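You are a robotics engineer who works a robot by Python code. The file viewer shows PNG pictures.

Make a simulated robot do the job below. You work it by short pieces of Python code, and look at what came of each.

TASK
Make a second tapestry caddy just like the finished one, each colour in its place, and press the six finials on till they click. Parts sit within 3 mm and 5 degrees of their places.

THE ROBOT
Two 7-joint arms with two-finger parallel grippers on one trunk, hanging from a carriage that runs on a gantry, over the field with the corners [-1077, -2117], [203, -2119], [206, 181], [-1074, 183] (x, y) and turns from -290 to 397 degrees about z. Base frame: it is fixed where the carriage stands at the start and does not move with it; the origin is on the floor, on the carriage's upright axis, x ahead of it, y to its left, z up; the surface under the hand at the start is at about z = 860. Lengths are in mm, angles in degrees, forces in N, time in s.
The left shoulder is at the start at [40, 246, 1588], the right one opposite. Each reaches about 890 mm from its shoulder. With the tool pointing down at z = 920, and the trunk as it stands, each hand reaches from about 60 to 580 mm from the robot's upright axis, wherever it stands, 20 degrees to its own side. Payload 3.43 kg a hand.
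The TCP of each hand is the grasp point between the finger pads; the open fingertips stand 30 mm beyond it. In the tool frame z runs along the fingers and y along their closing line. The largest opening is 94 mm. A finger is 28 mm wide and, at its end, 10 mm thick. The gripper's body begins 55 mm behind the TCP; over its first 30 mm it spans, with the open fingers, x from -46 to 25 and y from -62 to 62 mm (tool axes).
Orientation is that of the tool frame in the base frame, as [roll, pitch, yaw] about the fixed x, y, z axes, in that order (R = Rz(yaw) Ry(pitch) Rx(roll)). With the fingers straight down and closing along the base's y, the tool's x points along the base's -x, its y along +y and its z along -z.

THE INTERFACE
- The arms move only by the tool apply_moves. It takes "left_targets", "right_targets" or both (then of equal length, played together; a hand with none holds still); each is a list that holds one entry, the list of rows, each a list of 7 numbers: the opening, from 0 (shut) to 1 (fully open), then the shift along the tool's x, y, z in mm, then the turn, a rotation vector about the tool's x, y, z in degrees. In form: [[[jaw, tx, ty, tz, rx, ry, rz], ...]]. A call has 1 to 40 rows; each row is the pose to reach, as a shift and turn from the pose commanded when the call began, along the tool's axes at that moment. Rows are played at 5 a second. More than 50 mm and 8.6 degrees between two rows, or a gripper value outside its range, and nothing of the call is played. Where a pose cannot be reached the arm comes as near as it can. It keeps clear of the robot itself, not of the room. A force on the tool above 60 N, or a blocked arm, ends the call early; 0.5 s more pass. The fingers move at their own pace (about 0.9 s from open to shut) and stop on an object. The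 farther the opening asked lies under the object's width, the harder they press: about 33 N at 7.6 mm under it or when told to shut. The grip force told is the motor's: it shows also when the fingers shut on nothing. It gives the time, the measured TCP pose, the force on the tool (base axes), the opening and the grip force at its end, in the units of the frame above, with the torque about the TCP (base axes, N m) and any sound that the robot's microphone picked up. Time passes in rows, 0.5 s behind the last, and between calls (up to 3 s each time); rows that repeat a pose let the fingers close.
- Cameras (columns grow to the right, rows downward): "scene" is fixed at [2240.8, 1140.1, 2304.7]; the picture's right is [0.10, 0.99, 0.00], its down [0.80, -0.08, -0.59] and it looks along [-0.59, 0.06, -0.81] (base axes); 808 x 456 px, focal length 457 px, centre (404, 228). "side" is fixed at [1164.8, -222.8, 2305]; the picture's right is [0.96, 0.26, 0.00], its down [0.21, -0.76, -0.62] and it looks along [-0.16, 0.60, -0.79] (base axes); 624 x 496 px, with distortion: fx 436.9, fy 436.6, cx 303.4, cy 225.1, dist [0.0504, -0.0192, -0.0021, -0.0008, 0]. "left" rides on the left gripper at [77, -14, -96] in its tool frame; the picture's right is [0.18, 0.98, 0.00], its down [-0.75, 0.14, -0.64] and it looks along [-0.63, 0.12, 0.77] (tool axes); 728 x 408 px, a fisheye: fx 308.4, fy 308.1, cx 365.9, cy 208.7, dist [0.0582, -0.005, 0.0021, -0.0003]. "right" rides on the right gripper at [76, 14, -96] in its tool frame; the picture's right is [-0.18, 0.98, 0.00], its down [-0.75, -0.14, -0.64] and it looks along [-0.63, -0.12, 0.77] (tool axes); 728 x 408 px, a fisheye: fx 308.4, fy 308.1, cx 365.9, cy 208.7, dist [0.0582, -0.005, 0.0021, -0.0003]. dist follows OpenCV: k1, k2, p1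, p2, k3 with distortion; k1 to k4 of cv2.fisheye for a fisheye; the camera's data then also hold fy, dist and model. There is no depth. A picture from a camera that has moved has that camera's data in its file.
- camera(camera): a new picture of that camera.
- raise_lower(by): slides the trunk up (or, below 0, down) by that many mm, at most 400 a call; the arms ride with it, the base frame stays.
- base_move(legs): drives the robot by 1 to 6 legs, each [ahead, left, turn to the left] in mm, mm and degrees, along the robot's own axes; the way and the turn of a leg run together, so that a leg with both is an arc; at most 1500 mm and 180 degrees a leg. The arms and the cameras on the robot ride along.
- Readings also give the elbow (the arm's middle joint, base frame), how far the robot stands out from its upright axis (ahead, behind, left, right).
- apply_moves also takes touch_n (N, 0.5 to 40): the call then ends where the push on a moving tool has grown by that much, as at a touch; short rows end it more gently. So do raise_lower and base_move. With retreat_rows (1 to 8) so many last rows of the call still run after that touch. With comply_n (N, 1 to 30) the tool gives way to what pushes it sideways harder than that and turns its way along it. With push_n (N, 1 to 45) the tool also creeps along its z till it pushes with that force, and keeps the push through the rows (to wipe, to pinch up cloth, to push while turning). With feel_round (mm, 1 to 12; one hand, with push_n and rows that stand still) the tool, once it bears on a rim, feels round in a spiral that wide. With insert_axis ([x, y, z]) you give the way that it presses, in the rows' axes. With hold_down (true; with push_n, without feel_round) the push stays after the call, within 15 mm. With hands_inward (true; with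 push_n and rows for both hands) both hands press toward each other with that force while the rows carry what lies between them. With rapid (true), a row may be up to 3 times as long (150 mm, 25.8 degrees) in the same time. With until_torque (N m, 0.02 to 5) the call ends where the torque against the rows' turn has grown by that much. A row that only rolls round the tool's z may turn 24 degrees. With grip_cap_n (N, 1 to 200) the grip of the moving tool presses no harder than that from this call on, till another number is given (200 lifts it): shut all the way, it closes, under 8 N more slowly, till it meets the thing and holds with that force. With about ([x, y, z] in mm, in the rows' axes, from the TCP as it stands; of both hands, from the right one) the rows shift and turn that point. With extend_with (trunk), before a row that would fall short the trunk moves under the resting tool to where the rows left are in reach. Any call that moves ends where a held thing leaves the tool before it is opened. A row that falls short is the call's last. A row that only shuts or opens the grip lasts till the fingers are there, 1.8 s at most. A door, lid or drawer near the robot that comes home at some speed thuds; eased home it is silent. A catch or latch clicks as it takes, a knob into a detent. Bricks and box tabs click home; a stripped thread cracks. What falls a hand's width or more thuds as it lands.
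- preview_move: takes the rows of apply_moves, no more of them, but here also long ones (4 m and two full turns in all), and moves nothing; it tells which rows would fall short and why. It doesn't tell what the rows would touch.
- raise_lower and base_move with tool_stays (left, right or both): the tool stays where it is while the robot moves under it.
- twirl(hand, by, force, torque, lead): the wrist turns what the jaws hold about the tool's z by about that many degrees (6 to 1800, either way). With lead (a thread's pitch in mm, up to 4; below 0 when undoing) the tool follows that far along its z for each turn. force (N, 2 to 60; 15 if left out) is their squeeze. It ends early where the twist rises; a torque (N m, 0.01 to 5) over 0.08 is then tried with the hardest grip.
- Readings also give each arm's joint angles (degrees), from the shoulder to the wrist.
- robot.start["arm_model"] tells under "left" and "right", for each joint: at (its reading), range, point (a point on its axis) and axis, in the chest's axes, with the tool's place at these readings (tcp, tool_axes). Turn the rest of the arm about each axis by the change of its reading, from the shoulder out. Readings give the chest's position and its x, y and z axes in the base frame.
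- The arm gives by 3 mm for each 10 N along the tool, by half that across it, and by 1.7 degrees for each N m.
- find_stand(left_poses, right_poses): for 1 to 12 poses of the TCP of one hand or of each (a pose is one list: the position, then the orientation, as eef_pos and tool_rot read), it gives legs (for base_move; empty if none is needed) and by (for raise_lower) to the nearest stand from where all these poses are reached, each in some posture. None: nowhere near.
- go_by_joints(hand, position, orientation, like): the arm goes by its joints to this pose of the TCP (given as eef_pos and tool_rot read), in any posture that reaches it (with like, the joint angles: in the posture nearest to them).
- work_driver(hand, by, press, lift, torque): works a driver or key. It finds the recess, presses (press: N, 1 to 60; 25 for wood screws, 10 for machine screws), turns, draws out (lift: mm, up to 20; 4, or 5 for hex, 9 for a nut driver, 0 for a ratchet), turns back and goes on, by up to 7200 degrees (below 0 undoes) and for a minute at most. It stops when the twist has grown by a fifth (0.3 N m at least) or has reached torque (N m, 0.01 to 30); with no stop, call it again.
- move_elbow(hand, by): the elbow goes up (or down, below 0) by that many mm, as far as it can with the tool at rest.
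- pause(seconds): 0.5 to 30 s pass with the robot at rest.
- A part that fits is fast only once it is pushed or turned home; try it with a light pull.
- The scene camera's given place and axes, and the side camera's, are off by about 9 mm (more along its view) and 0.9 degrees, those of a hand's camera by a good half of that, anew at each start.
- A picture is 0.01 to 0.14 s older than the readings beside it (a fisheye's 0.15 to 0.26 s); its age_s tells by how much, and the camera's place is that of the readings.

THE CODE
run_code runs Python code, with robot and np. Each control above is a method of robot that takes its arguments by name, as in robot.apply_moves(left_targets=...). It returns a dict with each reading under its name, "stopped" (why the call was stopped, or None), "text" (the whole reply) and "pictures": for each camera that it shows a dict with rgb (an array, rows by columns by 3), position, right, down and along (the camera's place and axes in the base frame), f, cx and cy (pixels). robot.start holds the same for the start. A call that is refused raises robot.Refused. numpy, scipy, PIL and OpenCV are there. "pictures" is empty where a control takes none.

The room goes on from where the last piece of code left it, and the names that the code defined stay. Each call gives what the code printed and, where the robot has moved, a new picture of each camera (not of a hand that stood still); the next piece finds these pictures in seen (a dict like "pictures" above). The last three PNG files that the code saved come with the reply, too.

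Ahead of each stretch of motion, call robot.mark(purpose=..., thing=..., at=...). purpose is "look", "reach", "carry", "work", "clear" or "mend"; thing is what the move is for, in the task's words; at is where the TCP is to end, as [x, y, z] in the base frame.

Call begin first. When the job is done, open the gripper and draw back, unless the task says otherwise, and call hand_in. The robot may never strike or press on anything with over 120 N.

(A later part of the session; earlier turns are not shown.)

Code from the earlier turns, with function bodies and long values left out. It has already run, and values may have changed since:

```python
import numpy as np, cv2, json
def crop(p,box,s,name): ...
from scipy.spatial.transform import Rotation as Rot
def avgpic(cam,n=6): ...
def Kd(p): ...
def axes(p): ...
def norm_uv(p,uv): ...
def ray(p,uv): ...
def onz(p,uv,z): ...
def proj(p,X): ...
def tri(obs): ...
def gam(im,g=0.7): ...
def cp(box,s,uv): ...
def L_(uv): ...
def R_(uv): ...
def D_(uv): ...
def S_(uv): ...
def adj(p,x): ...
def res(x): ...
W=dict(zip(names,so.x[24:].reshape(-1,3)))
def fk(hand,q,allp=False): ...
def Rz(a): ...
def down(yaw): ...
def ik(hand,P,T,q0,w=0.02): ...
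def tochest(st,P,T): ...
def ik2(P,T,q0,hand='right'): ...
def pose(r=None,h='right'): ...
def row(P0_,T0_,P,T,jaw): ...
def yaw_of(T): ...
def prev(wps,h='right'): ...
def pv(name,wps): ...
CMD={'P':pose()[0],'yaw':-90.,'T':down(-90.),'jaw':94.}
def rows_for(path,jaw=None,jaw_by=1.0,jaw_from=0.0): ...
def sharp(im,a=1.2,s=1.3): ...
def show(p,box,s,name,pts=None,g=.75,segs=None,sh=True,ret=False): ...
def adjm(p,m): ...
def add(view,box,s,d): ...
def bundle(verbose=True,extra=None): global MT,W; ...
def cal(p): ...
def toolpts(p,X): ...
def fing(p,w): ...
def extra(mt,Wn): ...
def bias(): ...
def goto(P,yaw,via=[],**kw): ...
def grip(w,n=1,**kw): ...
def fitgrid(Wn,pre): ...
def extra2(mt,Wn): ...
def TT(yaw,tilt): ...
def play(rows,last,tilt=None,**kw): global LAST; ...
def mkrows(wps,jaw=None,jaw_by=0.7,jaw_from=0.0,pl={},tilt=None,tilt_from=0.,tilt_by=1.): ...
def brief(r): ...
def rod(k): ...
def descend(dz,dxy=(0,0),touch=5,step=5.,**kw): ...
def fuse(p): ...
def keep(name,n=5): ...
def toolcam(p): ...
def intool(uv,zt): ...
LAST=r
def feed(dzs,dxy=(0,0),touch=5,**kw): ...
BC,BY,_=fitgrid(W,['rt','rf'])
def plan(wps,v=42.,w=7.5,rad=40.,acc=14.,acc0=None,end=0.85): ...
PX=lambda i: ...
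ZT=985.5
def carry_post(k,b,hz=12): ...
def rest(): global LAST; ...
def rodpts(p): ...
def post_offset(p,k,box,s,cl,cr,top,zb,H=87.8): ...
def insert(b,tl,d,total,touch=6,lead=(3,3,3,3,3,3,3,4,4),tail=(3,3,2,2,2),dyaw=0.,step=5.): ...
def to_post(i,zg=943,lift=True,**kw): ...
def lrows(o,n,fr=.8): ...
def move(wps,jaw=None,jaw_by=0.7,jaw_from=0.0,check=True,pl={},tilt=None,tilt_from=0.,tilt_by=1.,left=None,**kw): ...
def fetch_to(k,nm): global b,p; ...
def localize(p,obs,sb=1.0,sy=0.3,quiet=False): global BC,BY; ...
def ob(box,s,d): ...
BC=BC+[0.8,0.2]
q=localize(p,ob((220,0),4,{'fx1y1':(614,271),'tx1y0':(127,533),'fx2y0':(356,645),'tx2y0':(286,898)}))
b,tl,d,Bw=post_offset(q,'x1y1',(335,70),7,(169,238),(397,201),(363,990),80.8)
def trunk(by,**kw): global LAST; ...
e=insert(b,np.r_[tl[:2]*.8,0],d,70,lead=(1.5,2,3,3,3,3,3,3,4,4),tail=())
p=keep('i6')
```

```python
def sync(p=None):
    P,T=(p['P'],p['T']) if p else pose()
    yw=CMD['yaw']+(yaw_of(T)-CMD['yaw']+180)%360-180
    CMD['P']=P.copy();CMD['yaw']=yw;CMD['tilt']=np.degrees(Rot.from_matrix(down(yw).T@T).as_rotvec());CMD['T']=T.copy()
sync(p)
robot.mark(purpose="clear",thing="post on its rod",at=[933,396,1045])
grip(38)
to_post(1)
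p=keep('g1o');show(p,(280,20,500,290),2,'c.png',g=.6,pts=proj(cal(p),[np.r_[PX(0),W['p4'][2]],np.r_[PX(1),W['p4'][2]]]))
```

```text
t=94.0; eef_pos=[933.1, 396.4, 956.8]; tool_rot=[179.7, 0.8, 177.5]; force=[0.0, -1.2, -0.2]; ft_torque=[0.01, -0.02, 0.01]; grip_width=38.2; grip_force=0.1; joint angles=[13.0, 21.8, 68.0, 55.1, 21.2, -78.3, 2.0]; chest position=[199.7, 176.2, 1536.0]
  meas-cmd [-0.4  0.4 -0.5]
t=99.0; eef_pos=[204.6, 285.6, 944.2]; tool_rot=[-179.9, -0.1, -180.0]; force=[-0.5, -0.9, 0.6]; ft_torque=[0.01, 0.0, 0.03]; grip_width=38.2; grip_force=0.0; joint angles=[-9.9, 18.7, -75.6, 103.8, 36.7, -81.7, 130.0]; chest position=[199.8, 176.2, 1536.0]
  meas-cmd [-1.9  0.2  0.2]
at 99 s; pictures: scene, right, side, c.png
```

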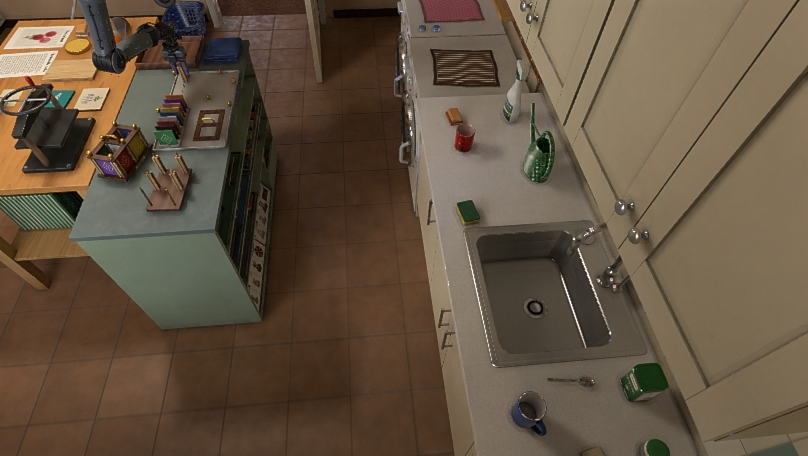

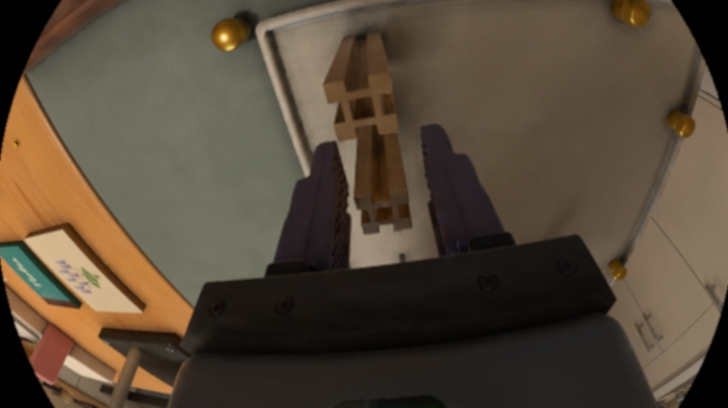

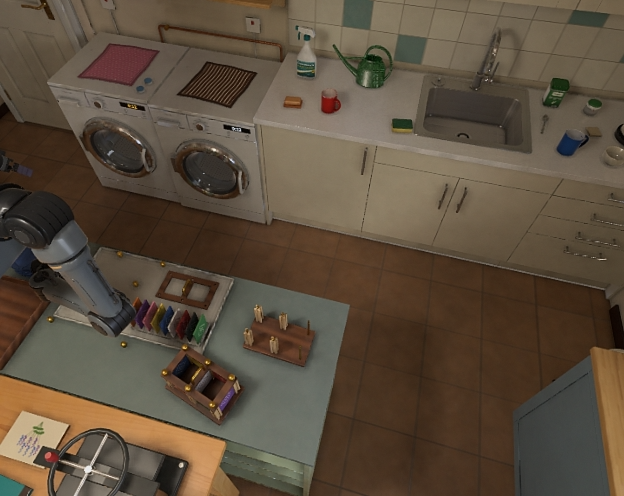

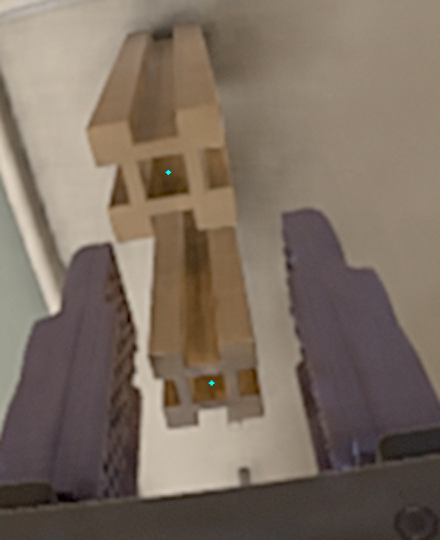

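```python
def feasible(wps,**kw):
    rows,path,t1=mkrows(wps,**kw);t=robot.preview_move(right_targets=[rows])['text']
    return 'every row' in t,t
def carry_post(k,b,hz=12):
    c=CMD['P'].copy();x,y=rod(k);yw=180+BY
    tg=np.r_[x,y,ZT+hz]-down(yw)@b
    robot.mark(purpose="carry",thing="post onto its rod",at=[float(tg[0]),float(tg[1]),float(877.7+b[2])])
    zc=tg[2]+6
    for yv in (375,420,470,520):
        via=[(c[0],c[1],c[2]+55,CMD['yaw'])]
        if c[0]<280: via.append((c[0]+100,c[1]+(yv-290)*.45,1035,180))
        via+=[(440,yv,1055,180),(600,yv,1065,179),(770,0.5*(yv+y),zc,178)]
        if x>900: via.append((x-50,y,zc,yw))
        wps=via+[tuple(tg+[0,0,.7])+(yw,)];pl=dict(v=47,rad=[25]+[60]*(len(via)-1),acc=10,acc0=5)
        ok,t=feasible(wps,pl=pl)
        if ok: return move(wps,pl=pl)
        print(yv,t[:260])
    raise RuntimeError('no path')
def fetch_to(k,nm,bx=0.3):
    global b,p
    grip(0,2)
    zg=pose()[0][2];b=np.array([bx,-0.2,zg-863.0]);print(b)
    carry_post(k,b);rest()
    p=keep(nm,8)
    show(p,(335,70,435,235),7,'a.png',g=.6,pts=rodpts(p))
    show(p,(220,0,540,260),4,'b.png',g=.6,pts=rodpts(p))
BC=BC+[1.5,0.3]
fetch_to('x2y0','c7',bx=-1.5)
```

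```text
t=100.2; eef_pos=[204.3, 285.9, 944.1]; tool_rot=[-179.9, -0.1, -179.5]; force=[-0.6, -0.6, -0.4]; ft_torque=[-0.04, 0.07, 0.01]; grip_width=21.8; grip_force=33.2; joint angles=[-10.0, 18.7, -75.4, 103.8, 36.3, -81.6, 129.6]; chest position=[199.7, 176.2, 1536.0]
  meas-cmd [-2.2  0.5  0.1]
[-1.5 -0.2 81.1]
375 right hand would fall short: row 19 (row 19: the arm would meet the robot's body; short by 43.0 mm and 0.0 degrees; another posture of the arm reaches the last pose; with extend_with the robot looks for a place from which the rows are in reach)
t=106.8; eef_pos=[1016.6, 301.8, 1079.8]; tool_rot=[179.9, -0.2, 177.1]; force=[-1.1, 0.1, 0.7]; ft_torque=[-0.02, -0.01, 0.0]; grip_width=21.2; grip_force=32.7; joint angles=[6.0, 33.4, 78.8, 60.5, 4.8, -94.5, 7.5]; chest position=[200.2, 175.6, 1536.8]
  meas-cmd [-0.7 -0.7  0.5]
at 107 s; pictures: scene, right, side, a.png, b.png
```

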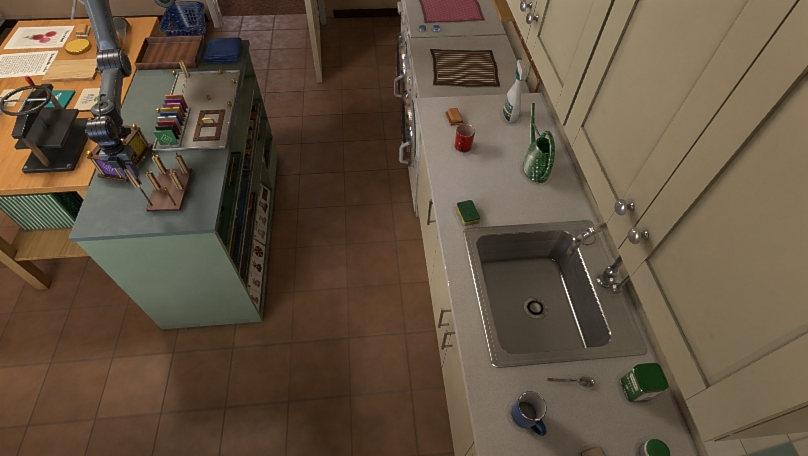

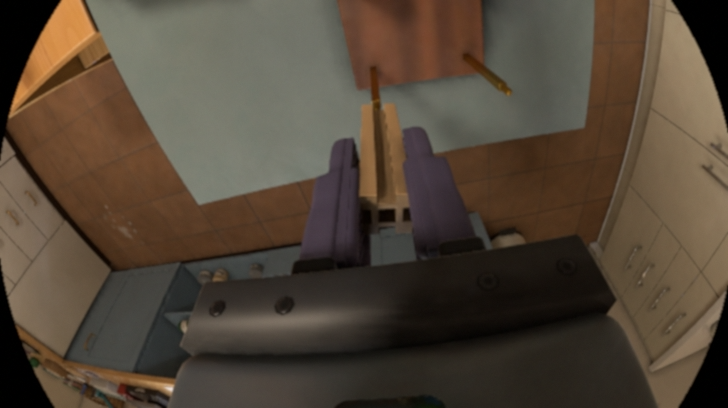

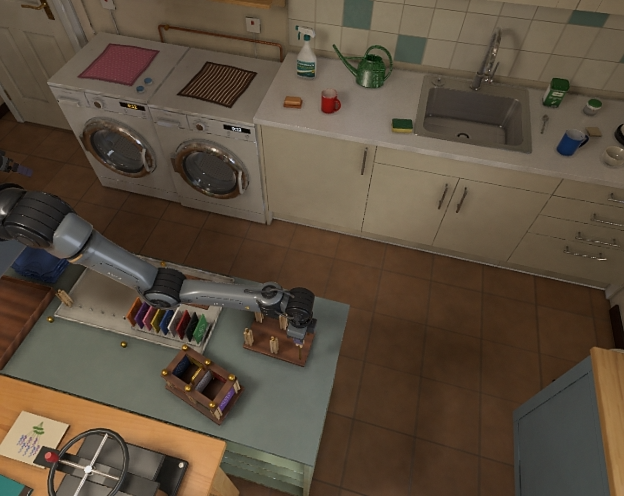

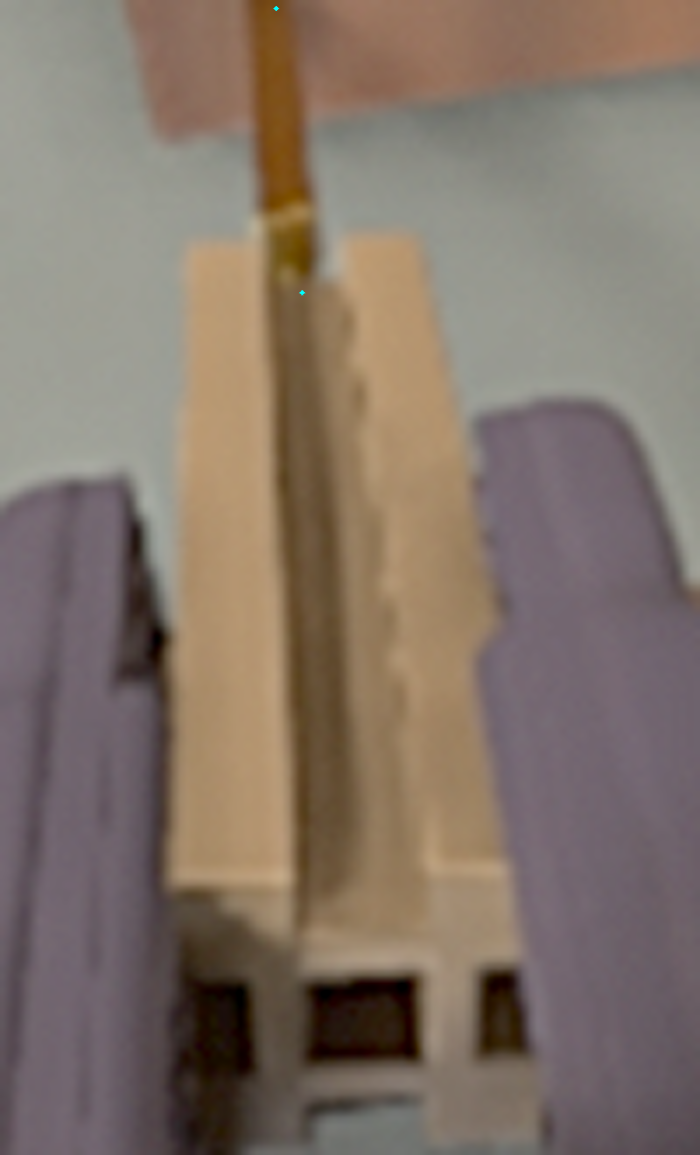

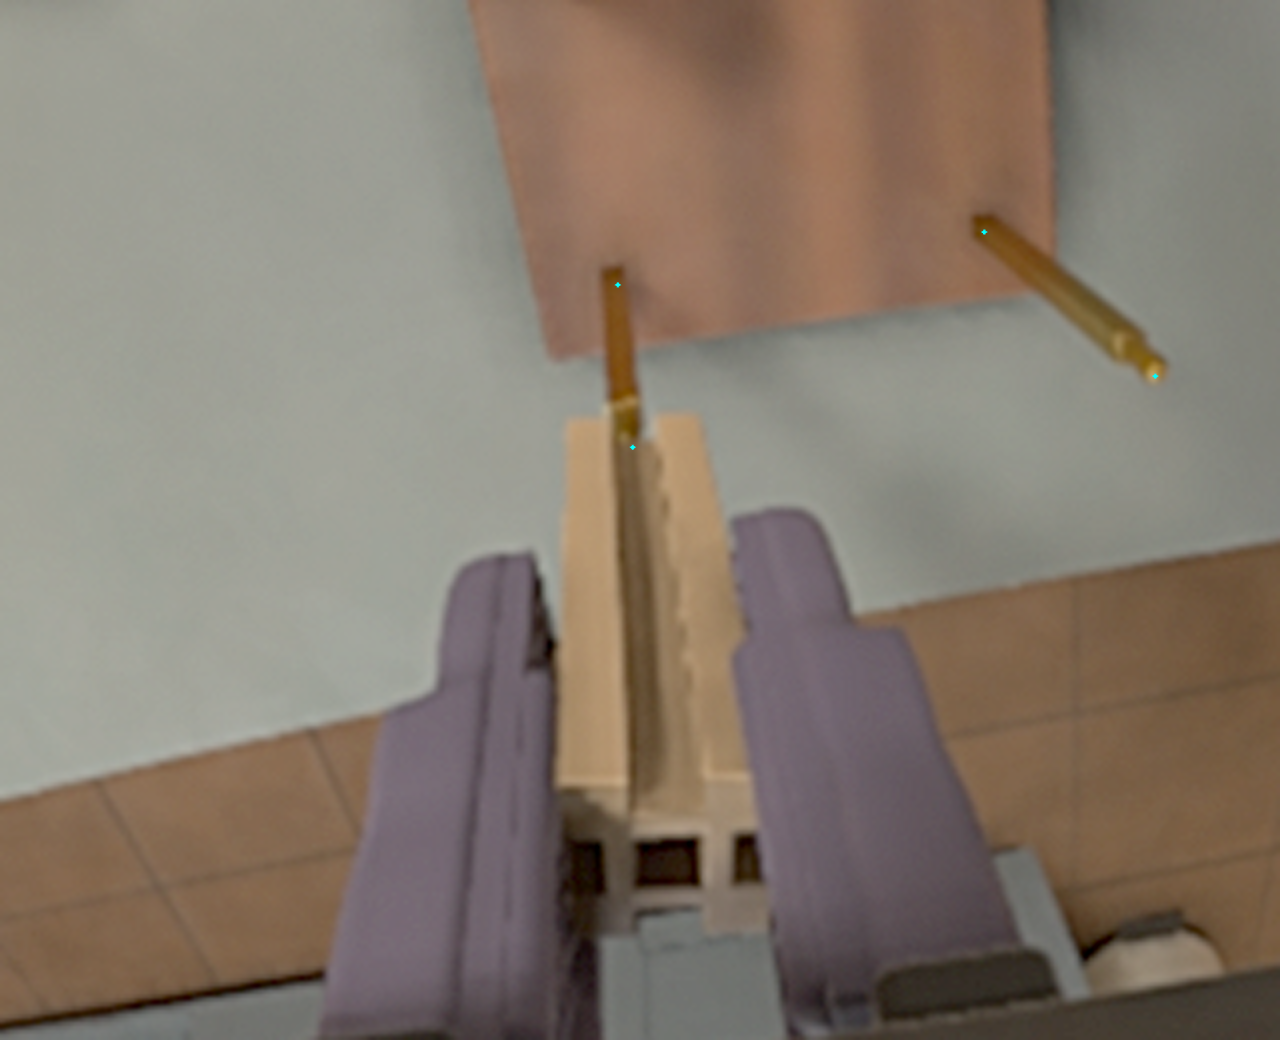

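```python
q=localize(p,ob((220,0),4,{'fx2y0':(613,279),'fx2y1':(985,227),'tx2y1':(1155,370)}))
def post_offset(p,k,box,s,cl,cr,top,zb,H=87.8,topedge=None):
    e=intool([cp(box,s,cl),cp(box,s,cr)],zb);tp=intool([cp(box,s,top)],zb-H)[0]
    u=e[1]-e[0];ya=np.degrees(np.arctan2(-u[0],u[1]));yas=[ya]
    for a_,b_ in (topedge or []):
        t=intool([cp(box,s,a_),cp(box,s,b_)],zb-H);u=t[1]-t[0];yas.append(np.degrees(np.arctan2(-u[0],u[1])))
    ya=np.mean(yas)
    b=e.mean(0)-Rz(ya)@[10,0,0];a=b-tp;tl=np.degrees([a[1]/a[2],-a[0]/a[2],0])
    Bw=p['P']+p['T']@b;d=rod(k)-Bw[:2]
    wy=yaw_of(p['T']@Rz(ya));dy=(BY-wy+45)%90-45
    print('yaw in hand',np.round(yas,1),'turn needed',round(dy,1),'edge',e.round(1).tolist(),'top',tp.round(1),'bottom',b.round(1),'tilt needed',tl.round(2),'bottom world',Bw.round(1),'to rod',d.round(2))
    return b,tl,d,Bw,dy
b,tl,d,Bw,dy=post_offset(q,'x2y0',(335,70),7,(189,246),(420,234),(363,1019),81.1,topedge=[((170,886),(505,862)),((190,1072),(520,1055))])
```

```text
pose fix [ 0.05 -0.   -0.03 -0.   -0.01  0.  ] base shift [-1.14  0.05 -0.09] -> [929.9 351.5] -2.84 resid px [ 0.7  0.1 -0.5  0.  -0.  -0. ]
yaw in hand [7.2 5.5 6.9] turn needed 6.7 edge [[9.2, -8.5, 81.1], [6.8, 11.2, 81.1]] top [-3.7 -0.2 -6.7] bottom [-1.9  0.2 81.1] tilt needed [ 0.24 -1.16  0.  ] bottom world [1017.8  302.7  998.8] to rod [-0.16 -0.58]
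at 107 s; pictures: none, as the robot has not moved
```

```python
Pb=CMD['P']+CMD['T']@b
def insert(b,tl,d,total,touch=6,lead=(3,3,3,3,3,3,3,4,4),tail=(3,3,2,2,2),dyaw=0.,step=5.,nfix=2):
    Pb=CMD['P']+CMD['T']@b;t0=CMD['tilt'].copy();y0=CMD['yaw']
    mid=total-sum(lead)-sum(tail);n=int(np.ceil(mid/step));dzs=np.cumsum(list(lead)+([mid/n]*n if n>0 else [])+list(tail));rows=[]
    for i,dz in enumerate(dzs):
        f=min(1,(i+1)/nfix);Tn=TT(y0+dyaw*f,t0+(np.array(tl)-t0)*f)
        Pn=Pb+[d[0]*f,d[1]*f,-dz]-Tn@b;rows.append(row(CMD['P'],CMD['T'],Pn,Tn,CMD['jaw']))
    t=robot.preview_move(right_targets=[rows])['text']
    if 'every row' not in t: raise RuntimeError(t)
    r=play(rows,np.r_[Pn,y0+dyaw],tilt=tl,touch_n=touch)
    if r['stopped']: CMD['P'][:2]=Pn[:2]
    P,T=pose();print('lower end now',(P+T@b).round(1))
    return P+T@b
e=insert(b,np.r_[tl[:2]*.8,0],d,45,lead=(1.5,2,2,3,3,3,3,3,3,4,4),tail=(),dyaw=6.5,nfix=3)
if not LAST['stopped']:
    trunk(-(e[2]-877.7+2),touch_n=4);P,T=pose();print('lower end',(P+T@b).round(1))
p=keep('i7');show(p,(250,0,650,290),4,'a.png',g=.6,pts=rodpts(p))
```

```text
t=110.5; eef_pos=[1014.7, 302.6, 1034.4]; tool_rot=[180.0, 1.0, -176.5]; force=[0.7, 0.2, 0.4]; ft_torque=[-0.03, -0.09, -0.02]; grip_width=21.2; grip_force=33.6; joint angles=[5.8, 32.8, 79.3, 54.4, 1.9, -86.6, 3.6]; chest position=[200.4, 175.6, 1536.8]
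  meas-cmd [-1.2  0.7  0.1]
lower end now [1018.   303.   953.3]
t=113.3; eef_pos=[1015.1, 302.3, 1008.1]; tool_rot=[-179.9, 0.8, -176.5]; force=[2.3, -2.8, -1.7]; ft_torque=[-0.06, -0.05, 0.01]; grip_width=21.2; grip_force=33.0; joint angles=[5.8, 33.0, 79.3, 54.2, 1.9, -86.9, 3.6]; chest position=[199.6, 176.0, 1508.3]
  >> the force on the tool changed by as much as was asked; the commanded pose is now the measured one ['stopped: the force on the tool changed by as much as was asked; the commanded pose is now the measured one']
  meas-cmd [-0.8  0.4  2.3]
lower end [1018.2  302.6  927. ]
at 113 s; pictures: scene, right, left, side, a.png
```

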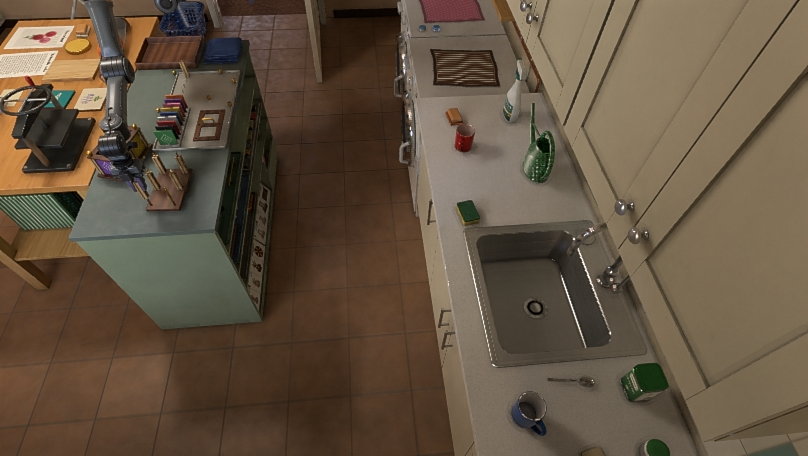

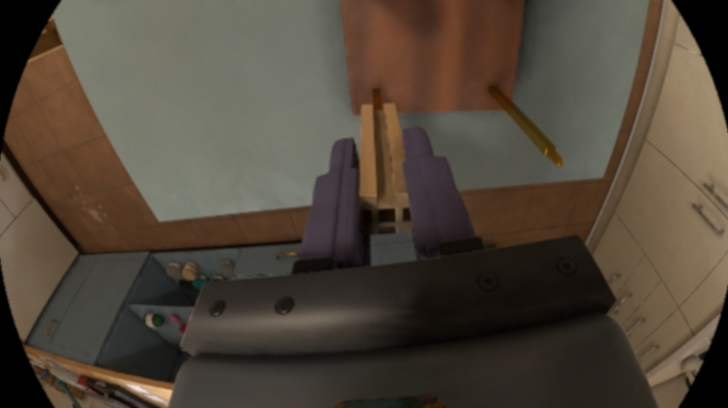

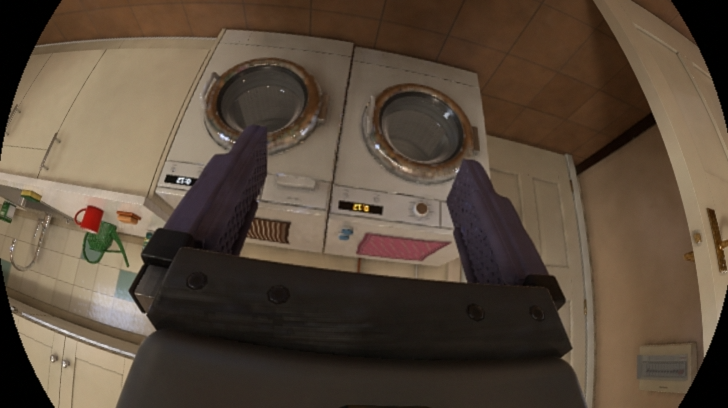

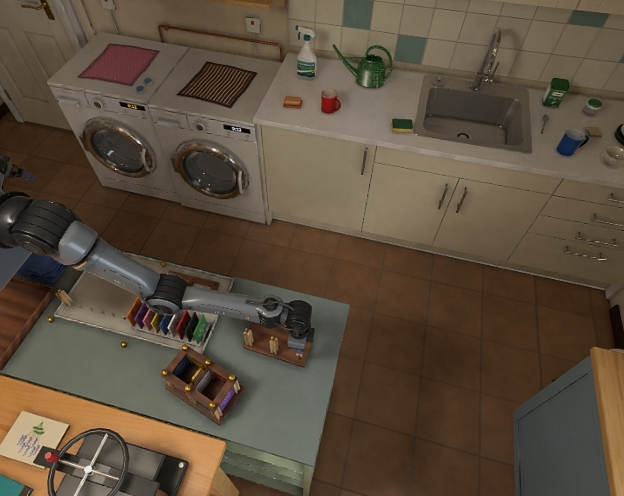

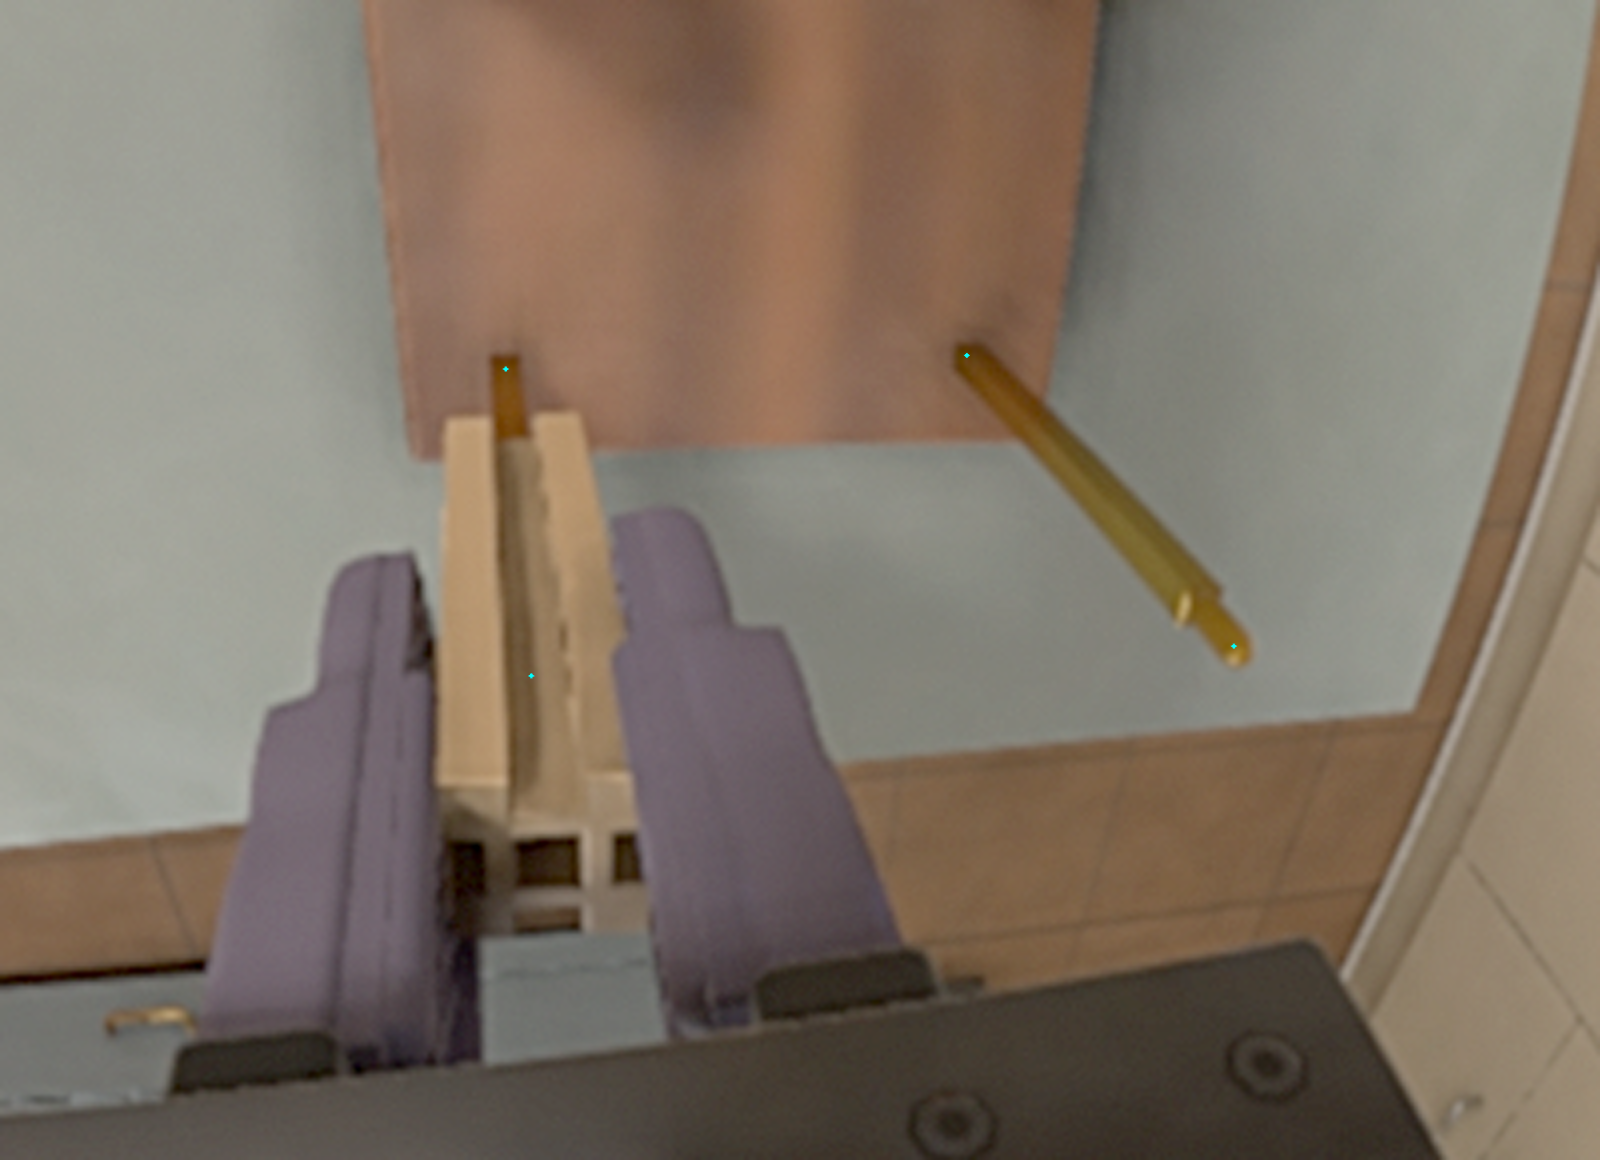

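```python
sync(p)
P,T=pose();rem=(P+T@b)[2]-877.7
for dz in (rem+4,40,30,20):
    t=robot.preview_move(right_targets=[[row(CMD['P'],CMD['T'],CMD['P']-[0,0,dz],CMD['T'],0)]])['text'];print(dz,t[:120])
    if 'every row' in t: break
full=dz>rem
e=insert(b,CMD['tilt'],(0.7,-0.9),dz,lead=(1.5,2,3),tail=(3,3,2,2,2) if full else (),touch=7)
if not LAST['stopped'] and not full:
    trunk(-(e[2]-877.7+2),touch_n=6);P,T=pose();print('lower end',(P+T@b).round(1))
p=keep('i7');show(p,(250,0,650,290),4,'a.png',g=.6,pts=rodpts(p))
```

```text
53.33480214498502 every row is in reach
t=117.0; eef_pos=[1015.2, 301.7, 956.6]; tool_rot=[180.0, 0.2, -176.5]; force=[-0.4, 0.0, 0.6]; ft_torque=[0.0, 0.06, 0.01]; grip_width=21.2; grip_force=33.4; joint angles=[6.8, 36.6, 79.3, 40.1, 1.6, -77.0, 3.5]; chest position=[199.4, 176.2, 1508.2]
  >> stopped in row 15 (right hand): the force on the tool changed by as much as was asked; the commanded pose now lies on the row's line, as far along as the tool got ["stopped in row 15 (right hand): the force on the tool changed by as much as was asked; the commanded pose now lies on the row's line, as far along as the tool got"]
  (command reset to the measured place; was off by [-0.7  0.4  2.2] )
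lower end now [1017.4  302.   875.5]
at 117 s; pictures: scene, right, side, a.png
```

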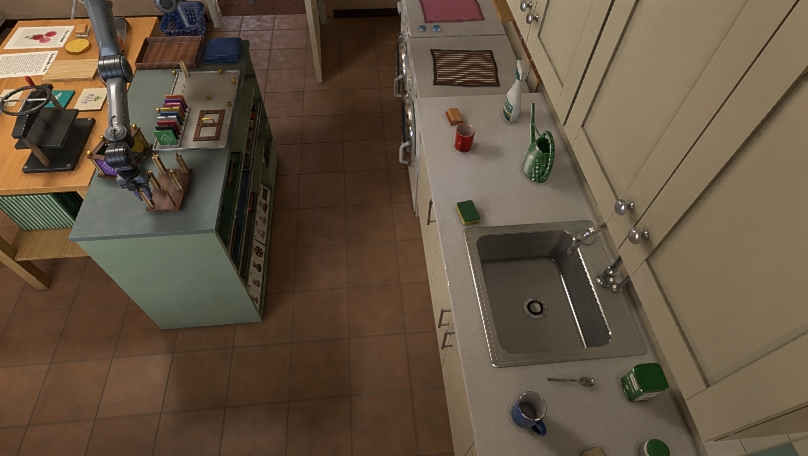

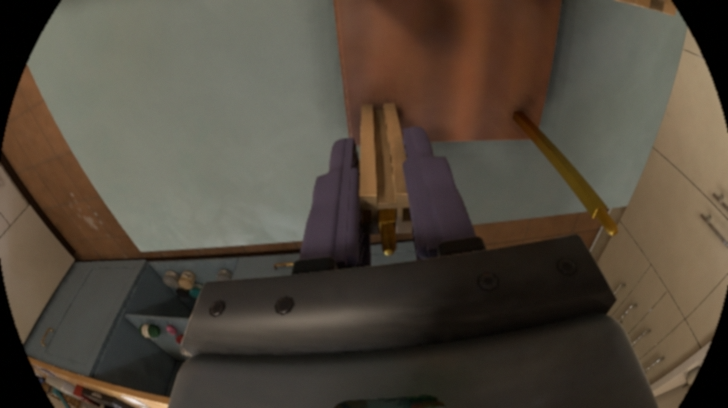

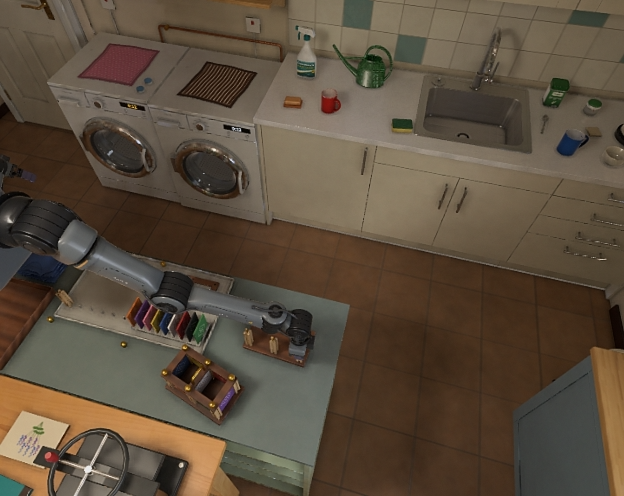

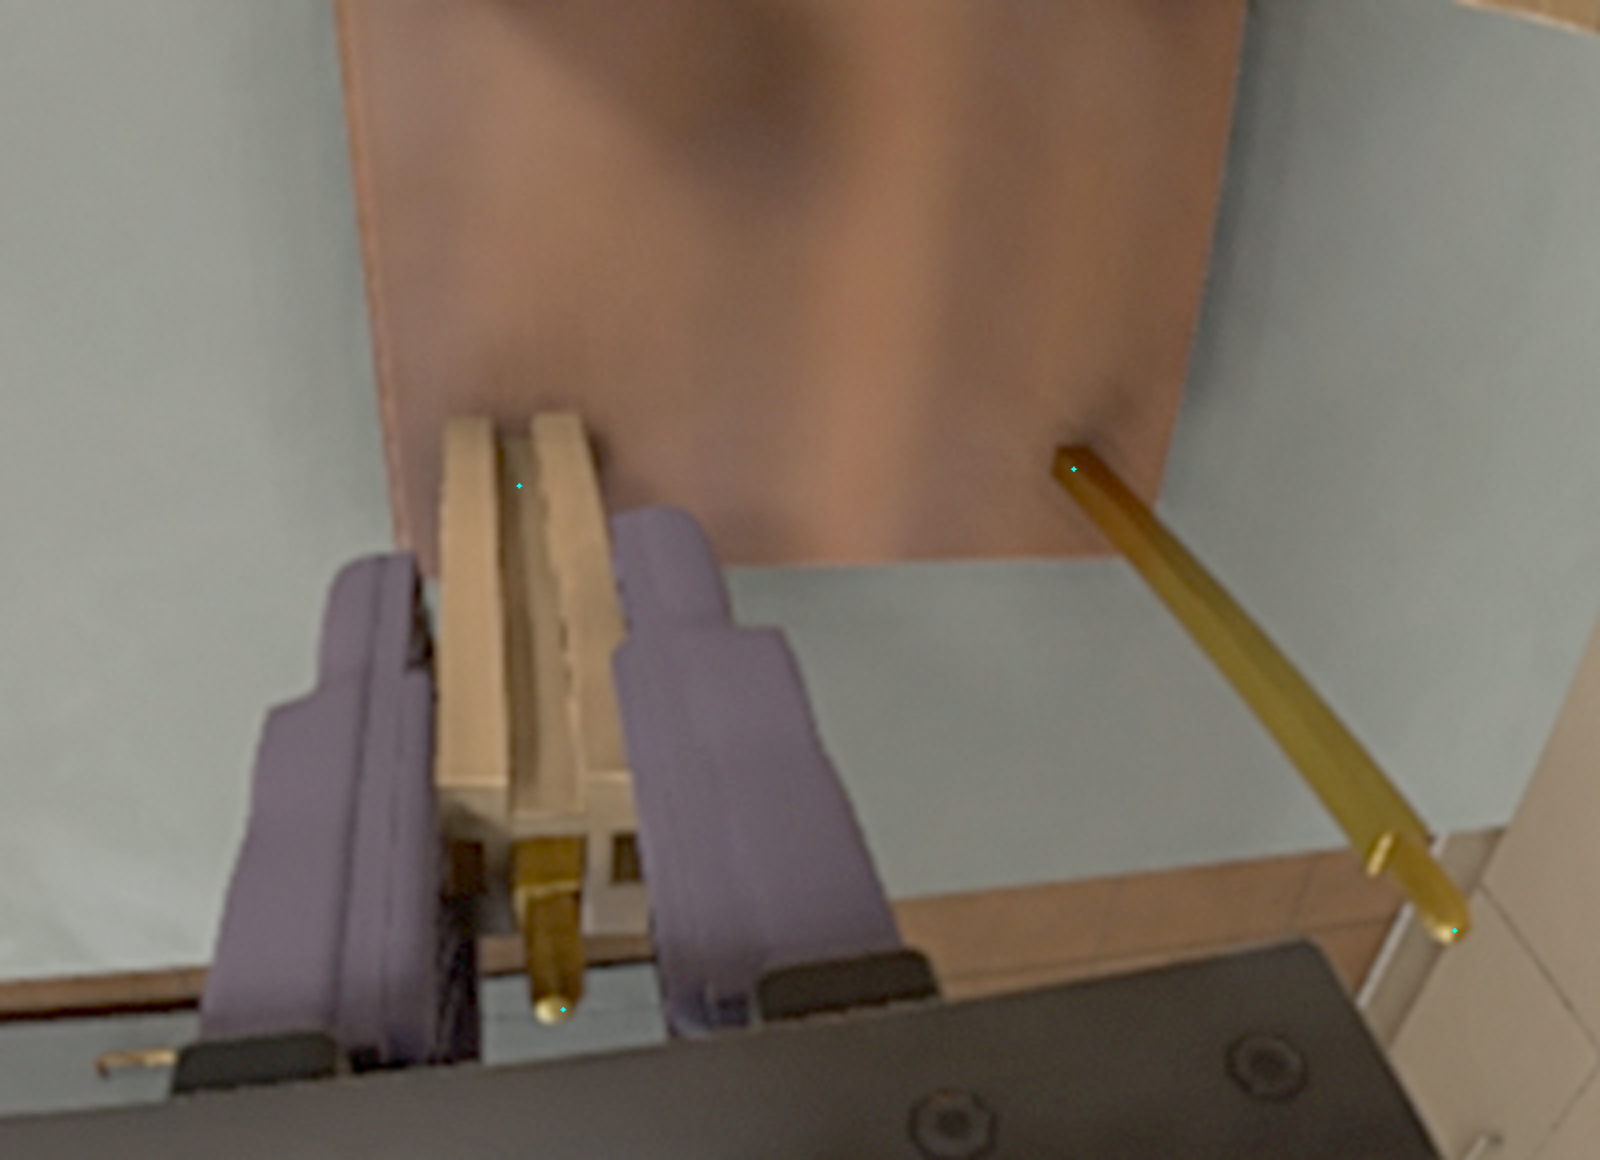

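```python
robot.mark(purpose="clear",thing="post on its rod",at=[1015,302,1045])
grip(38)
p=keep('r7');print(np.degrees(Rot.from_matrix(CMD['T'].T@p['T']).as_rotvec()).round(2))
sync(p)
def to_post(i,zg=943,dx=0.5,**kw):
    x,y=PX(i);x+=dx;y-=0.2;c=CMD['P'].copy()
    robot.mark(purpose="reach",thing="post of the caddy",at=[float(x),float(y),zg])
    for yv in (385,420,470,520):
        via=[(c[0],c[1],1045,CMD['yaw']),(720,yv-10,1040,179),(500,yv,1020,180),(x+90,y+(yv-285)*.3,1008,180.2)]
        wps=via+[(x,y,1000,180.3),(x,y,zg+1,180.3)];a=dict(tilt=[0,0,0],tilt_from=.15,tilt_by=.6,pl=dict(v=47,rad=[22,60,60,60,20],acc=10,acc0=14))
        ok,t=feasible(wps,**a)
        if ok: return move(wps,**a)
        print(yv,t[:200])
    raise RuntimeError('no path')
to_post(0,dx=1.0)
p=keep('g0o');show(p,(170,0,700,290),3,'c.png',g=.6,pts=proj(cal(p),[np.r_[PX(0),W['p4'][2]]]))
```

```text
t=117.8; eef_pos=[1015.0, 301.7, 956.8]; tool_rot=[-180.0, 0.7, -176.4]; force=[0.2, 0.2, 0.9]; ft_torque=[0.03, 0.03, 0.0]; grip_width=38.2; grip_force=0.0; joint angles=[6.6, 36.1, 79.3, 41.0, 1.7, -76.9, 3.5]; chest position=[199.3, 176.2, 1508.3]
  meas-cmd [-0.9  0.4  0.2]
[-0.07  0.03 -0.09]
t=123.7; eef_pos=[164.8, 284.5, 944.5]; tool_rot=[-180.0, 0.0, -179.9]; force=[0.7, 0.1, 0.3]; ft_torque=[0.02, 0.02, 0.03]; grip_width=38.2; grip_force=0.1; joint angles=[-3.8, 16.4, -78.6, 105.1, 13.6, -88.2, 155.4]; chest position=[199.4, 176.2, 1508.8]
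  meas-cmd [ 0.8 -0.9  0.5]
at 124 s; pictures: scene, right, side, c.png
```

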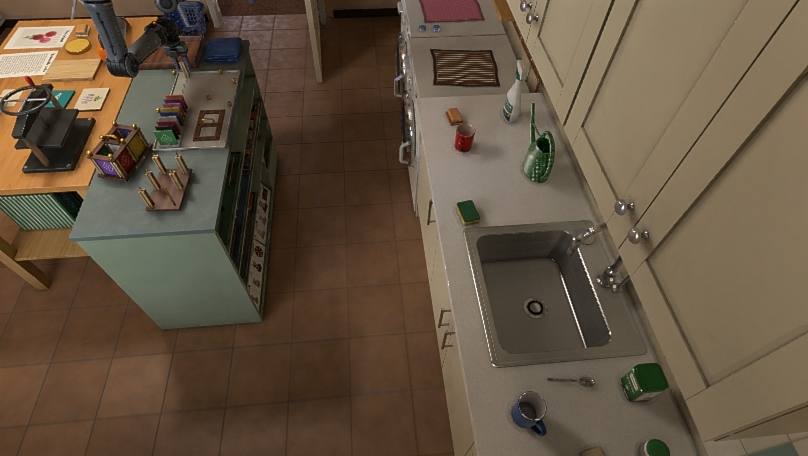

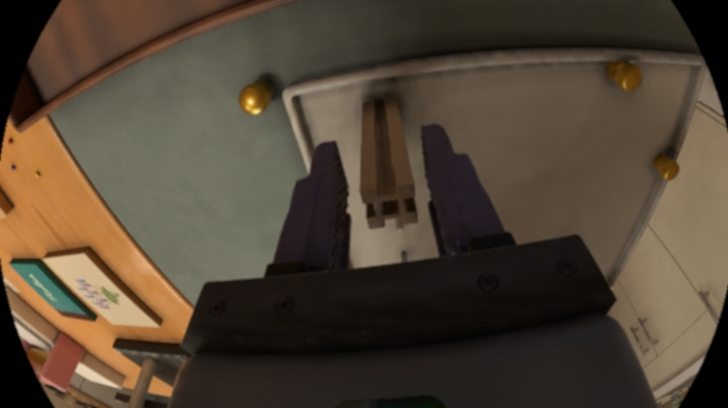

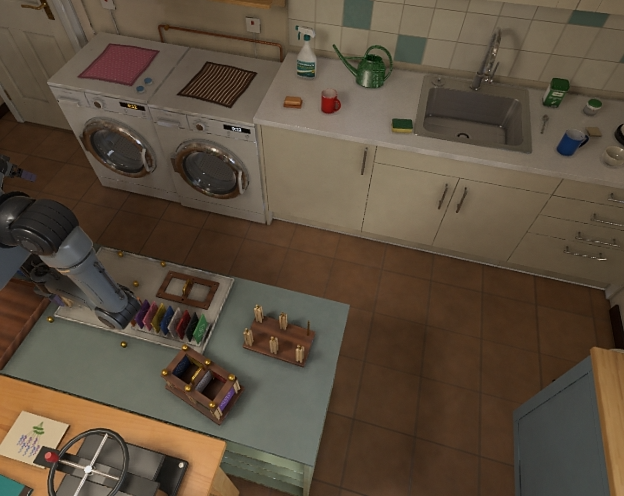

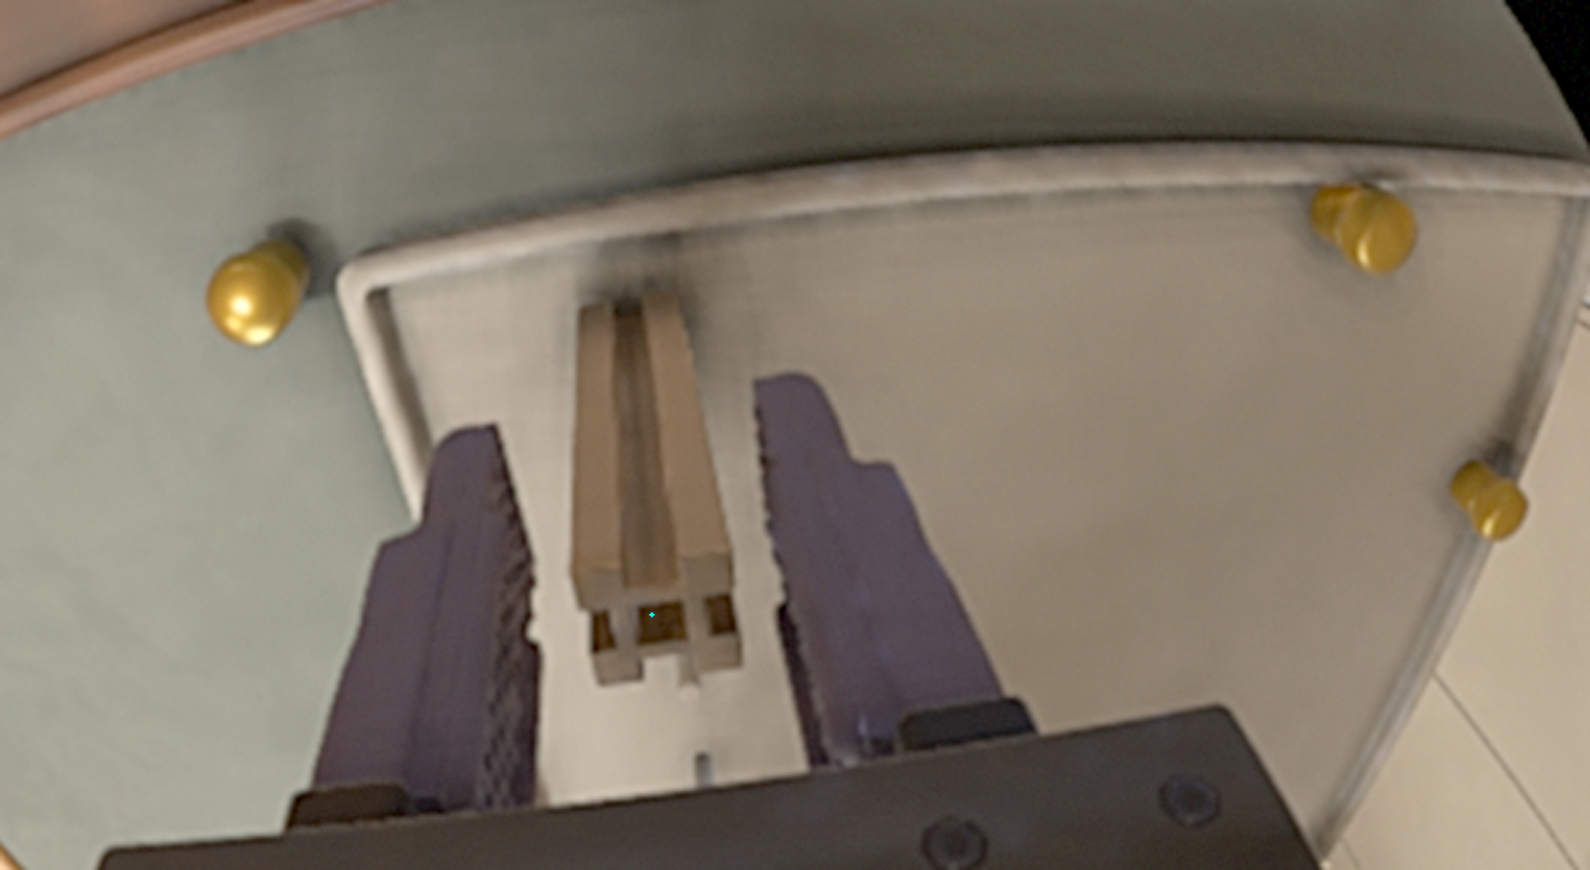

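```python
tp=intool([cp((170,0),3,(661,622))],p['P'][2]-951)[0];print(tp.round(1))
Pn=CMD['P']+CMD['T']@[0,tp[1],0]
play([row(CMD['P'],CMD['T'],Pn,CMD['T'],30),row(CMD['P'],CMD['T'],Pn,CMD['T'],0),row(CMD['P'],CMD['T'],Pn,CMD['T'],0)],np.r_[Pn,CMD['yaw']])
zg=pose()[0][2];b=np.array([1.0,-0.2,zg-863.0]);print(b)
carry_post('x2y1',b);rest()
p=keep('c8',8)
show(p,(335,70,435,235),7,'a.png',g=.6,pts=rodpts(p))
show(p,(170,0,490,260),4,'b.png',g=.6,pts=rodpts(p))
```

```text
[ 0.1  1.8 -6.7]
t=124.8; eef_pos=[164.6, 287.8, 943.0]; tool_rot=[-180.0, -0.1, -179.9]; force=[0.0, -0.4, 1.0]; ft_torque=[0.06, 0.03, 0.02]; grip_width=23.2; grip_force=32.7; joint angles=[-3.8, 16.4, -78.3, 105.1, 13.5, -88.2, 155.1]; chest position=[199.4, 176.2, 1508.8]
  meas-cmd [ 0.6  0.6 -1. ]
[ 1.  -0.2 80. ]
t=131.2; eef_pos=[1023.5, 392.4, 1078.1]; tool_rot=[179.9, 0.0, 177.4]; force=[0.3, 0.2, -0.2]; ft_torque=[-0.01, 0.0, -0.03]; grip_width=23.2; grip_force=32.7; joint angles=[14.2, 37.7, 66.4, 55.0, 9.8, -94.7, 11.3]; chest position=[199.3, 176.2, 1508.0]
  meas-cmd [ 0.4  0.2 -0.1]
at 132 s; pictures: scene, right, side, a.png, b.png
```

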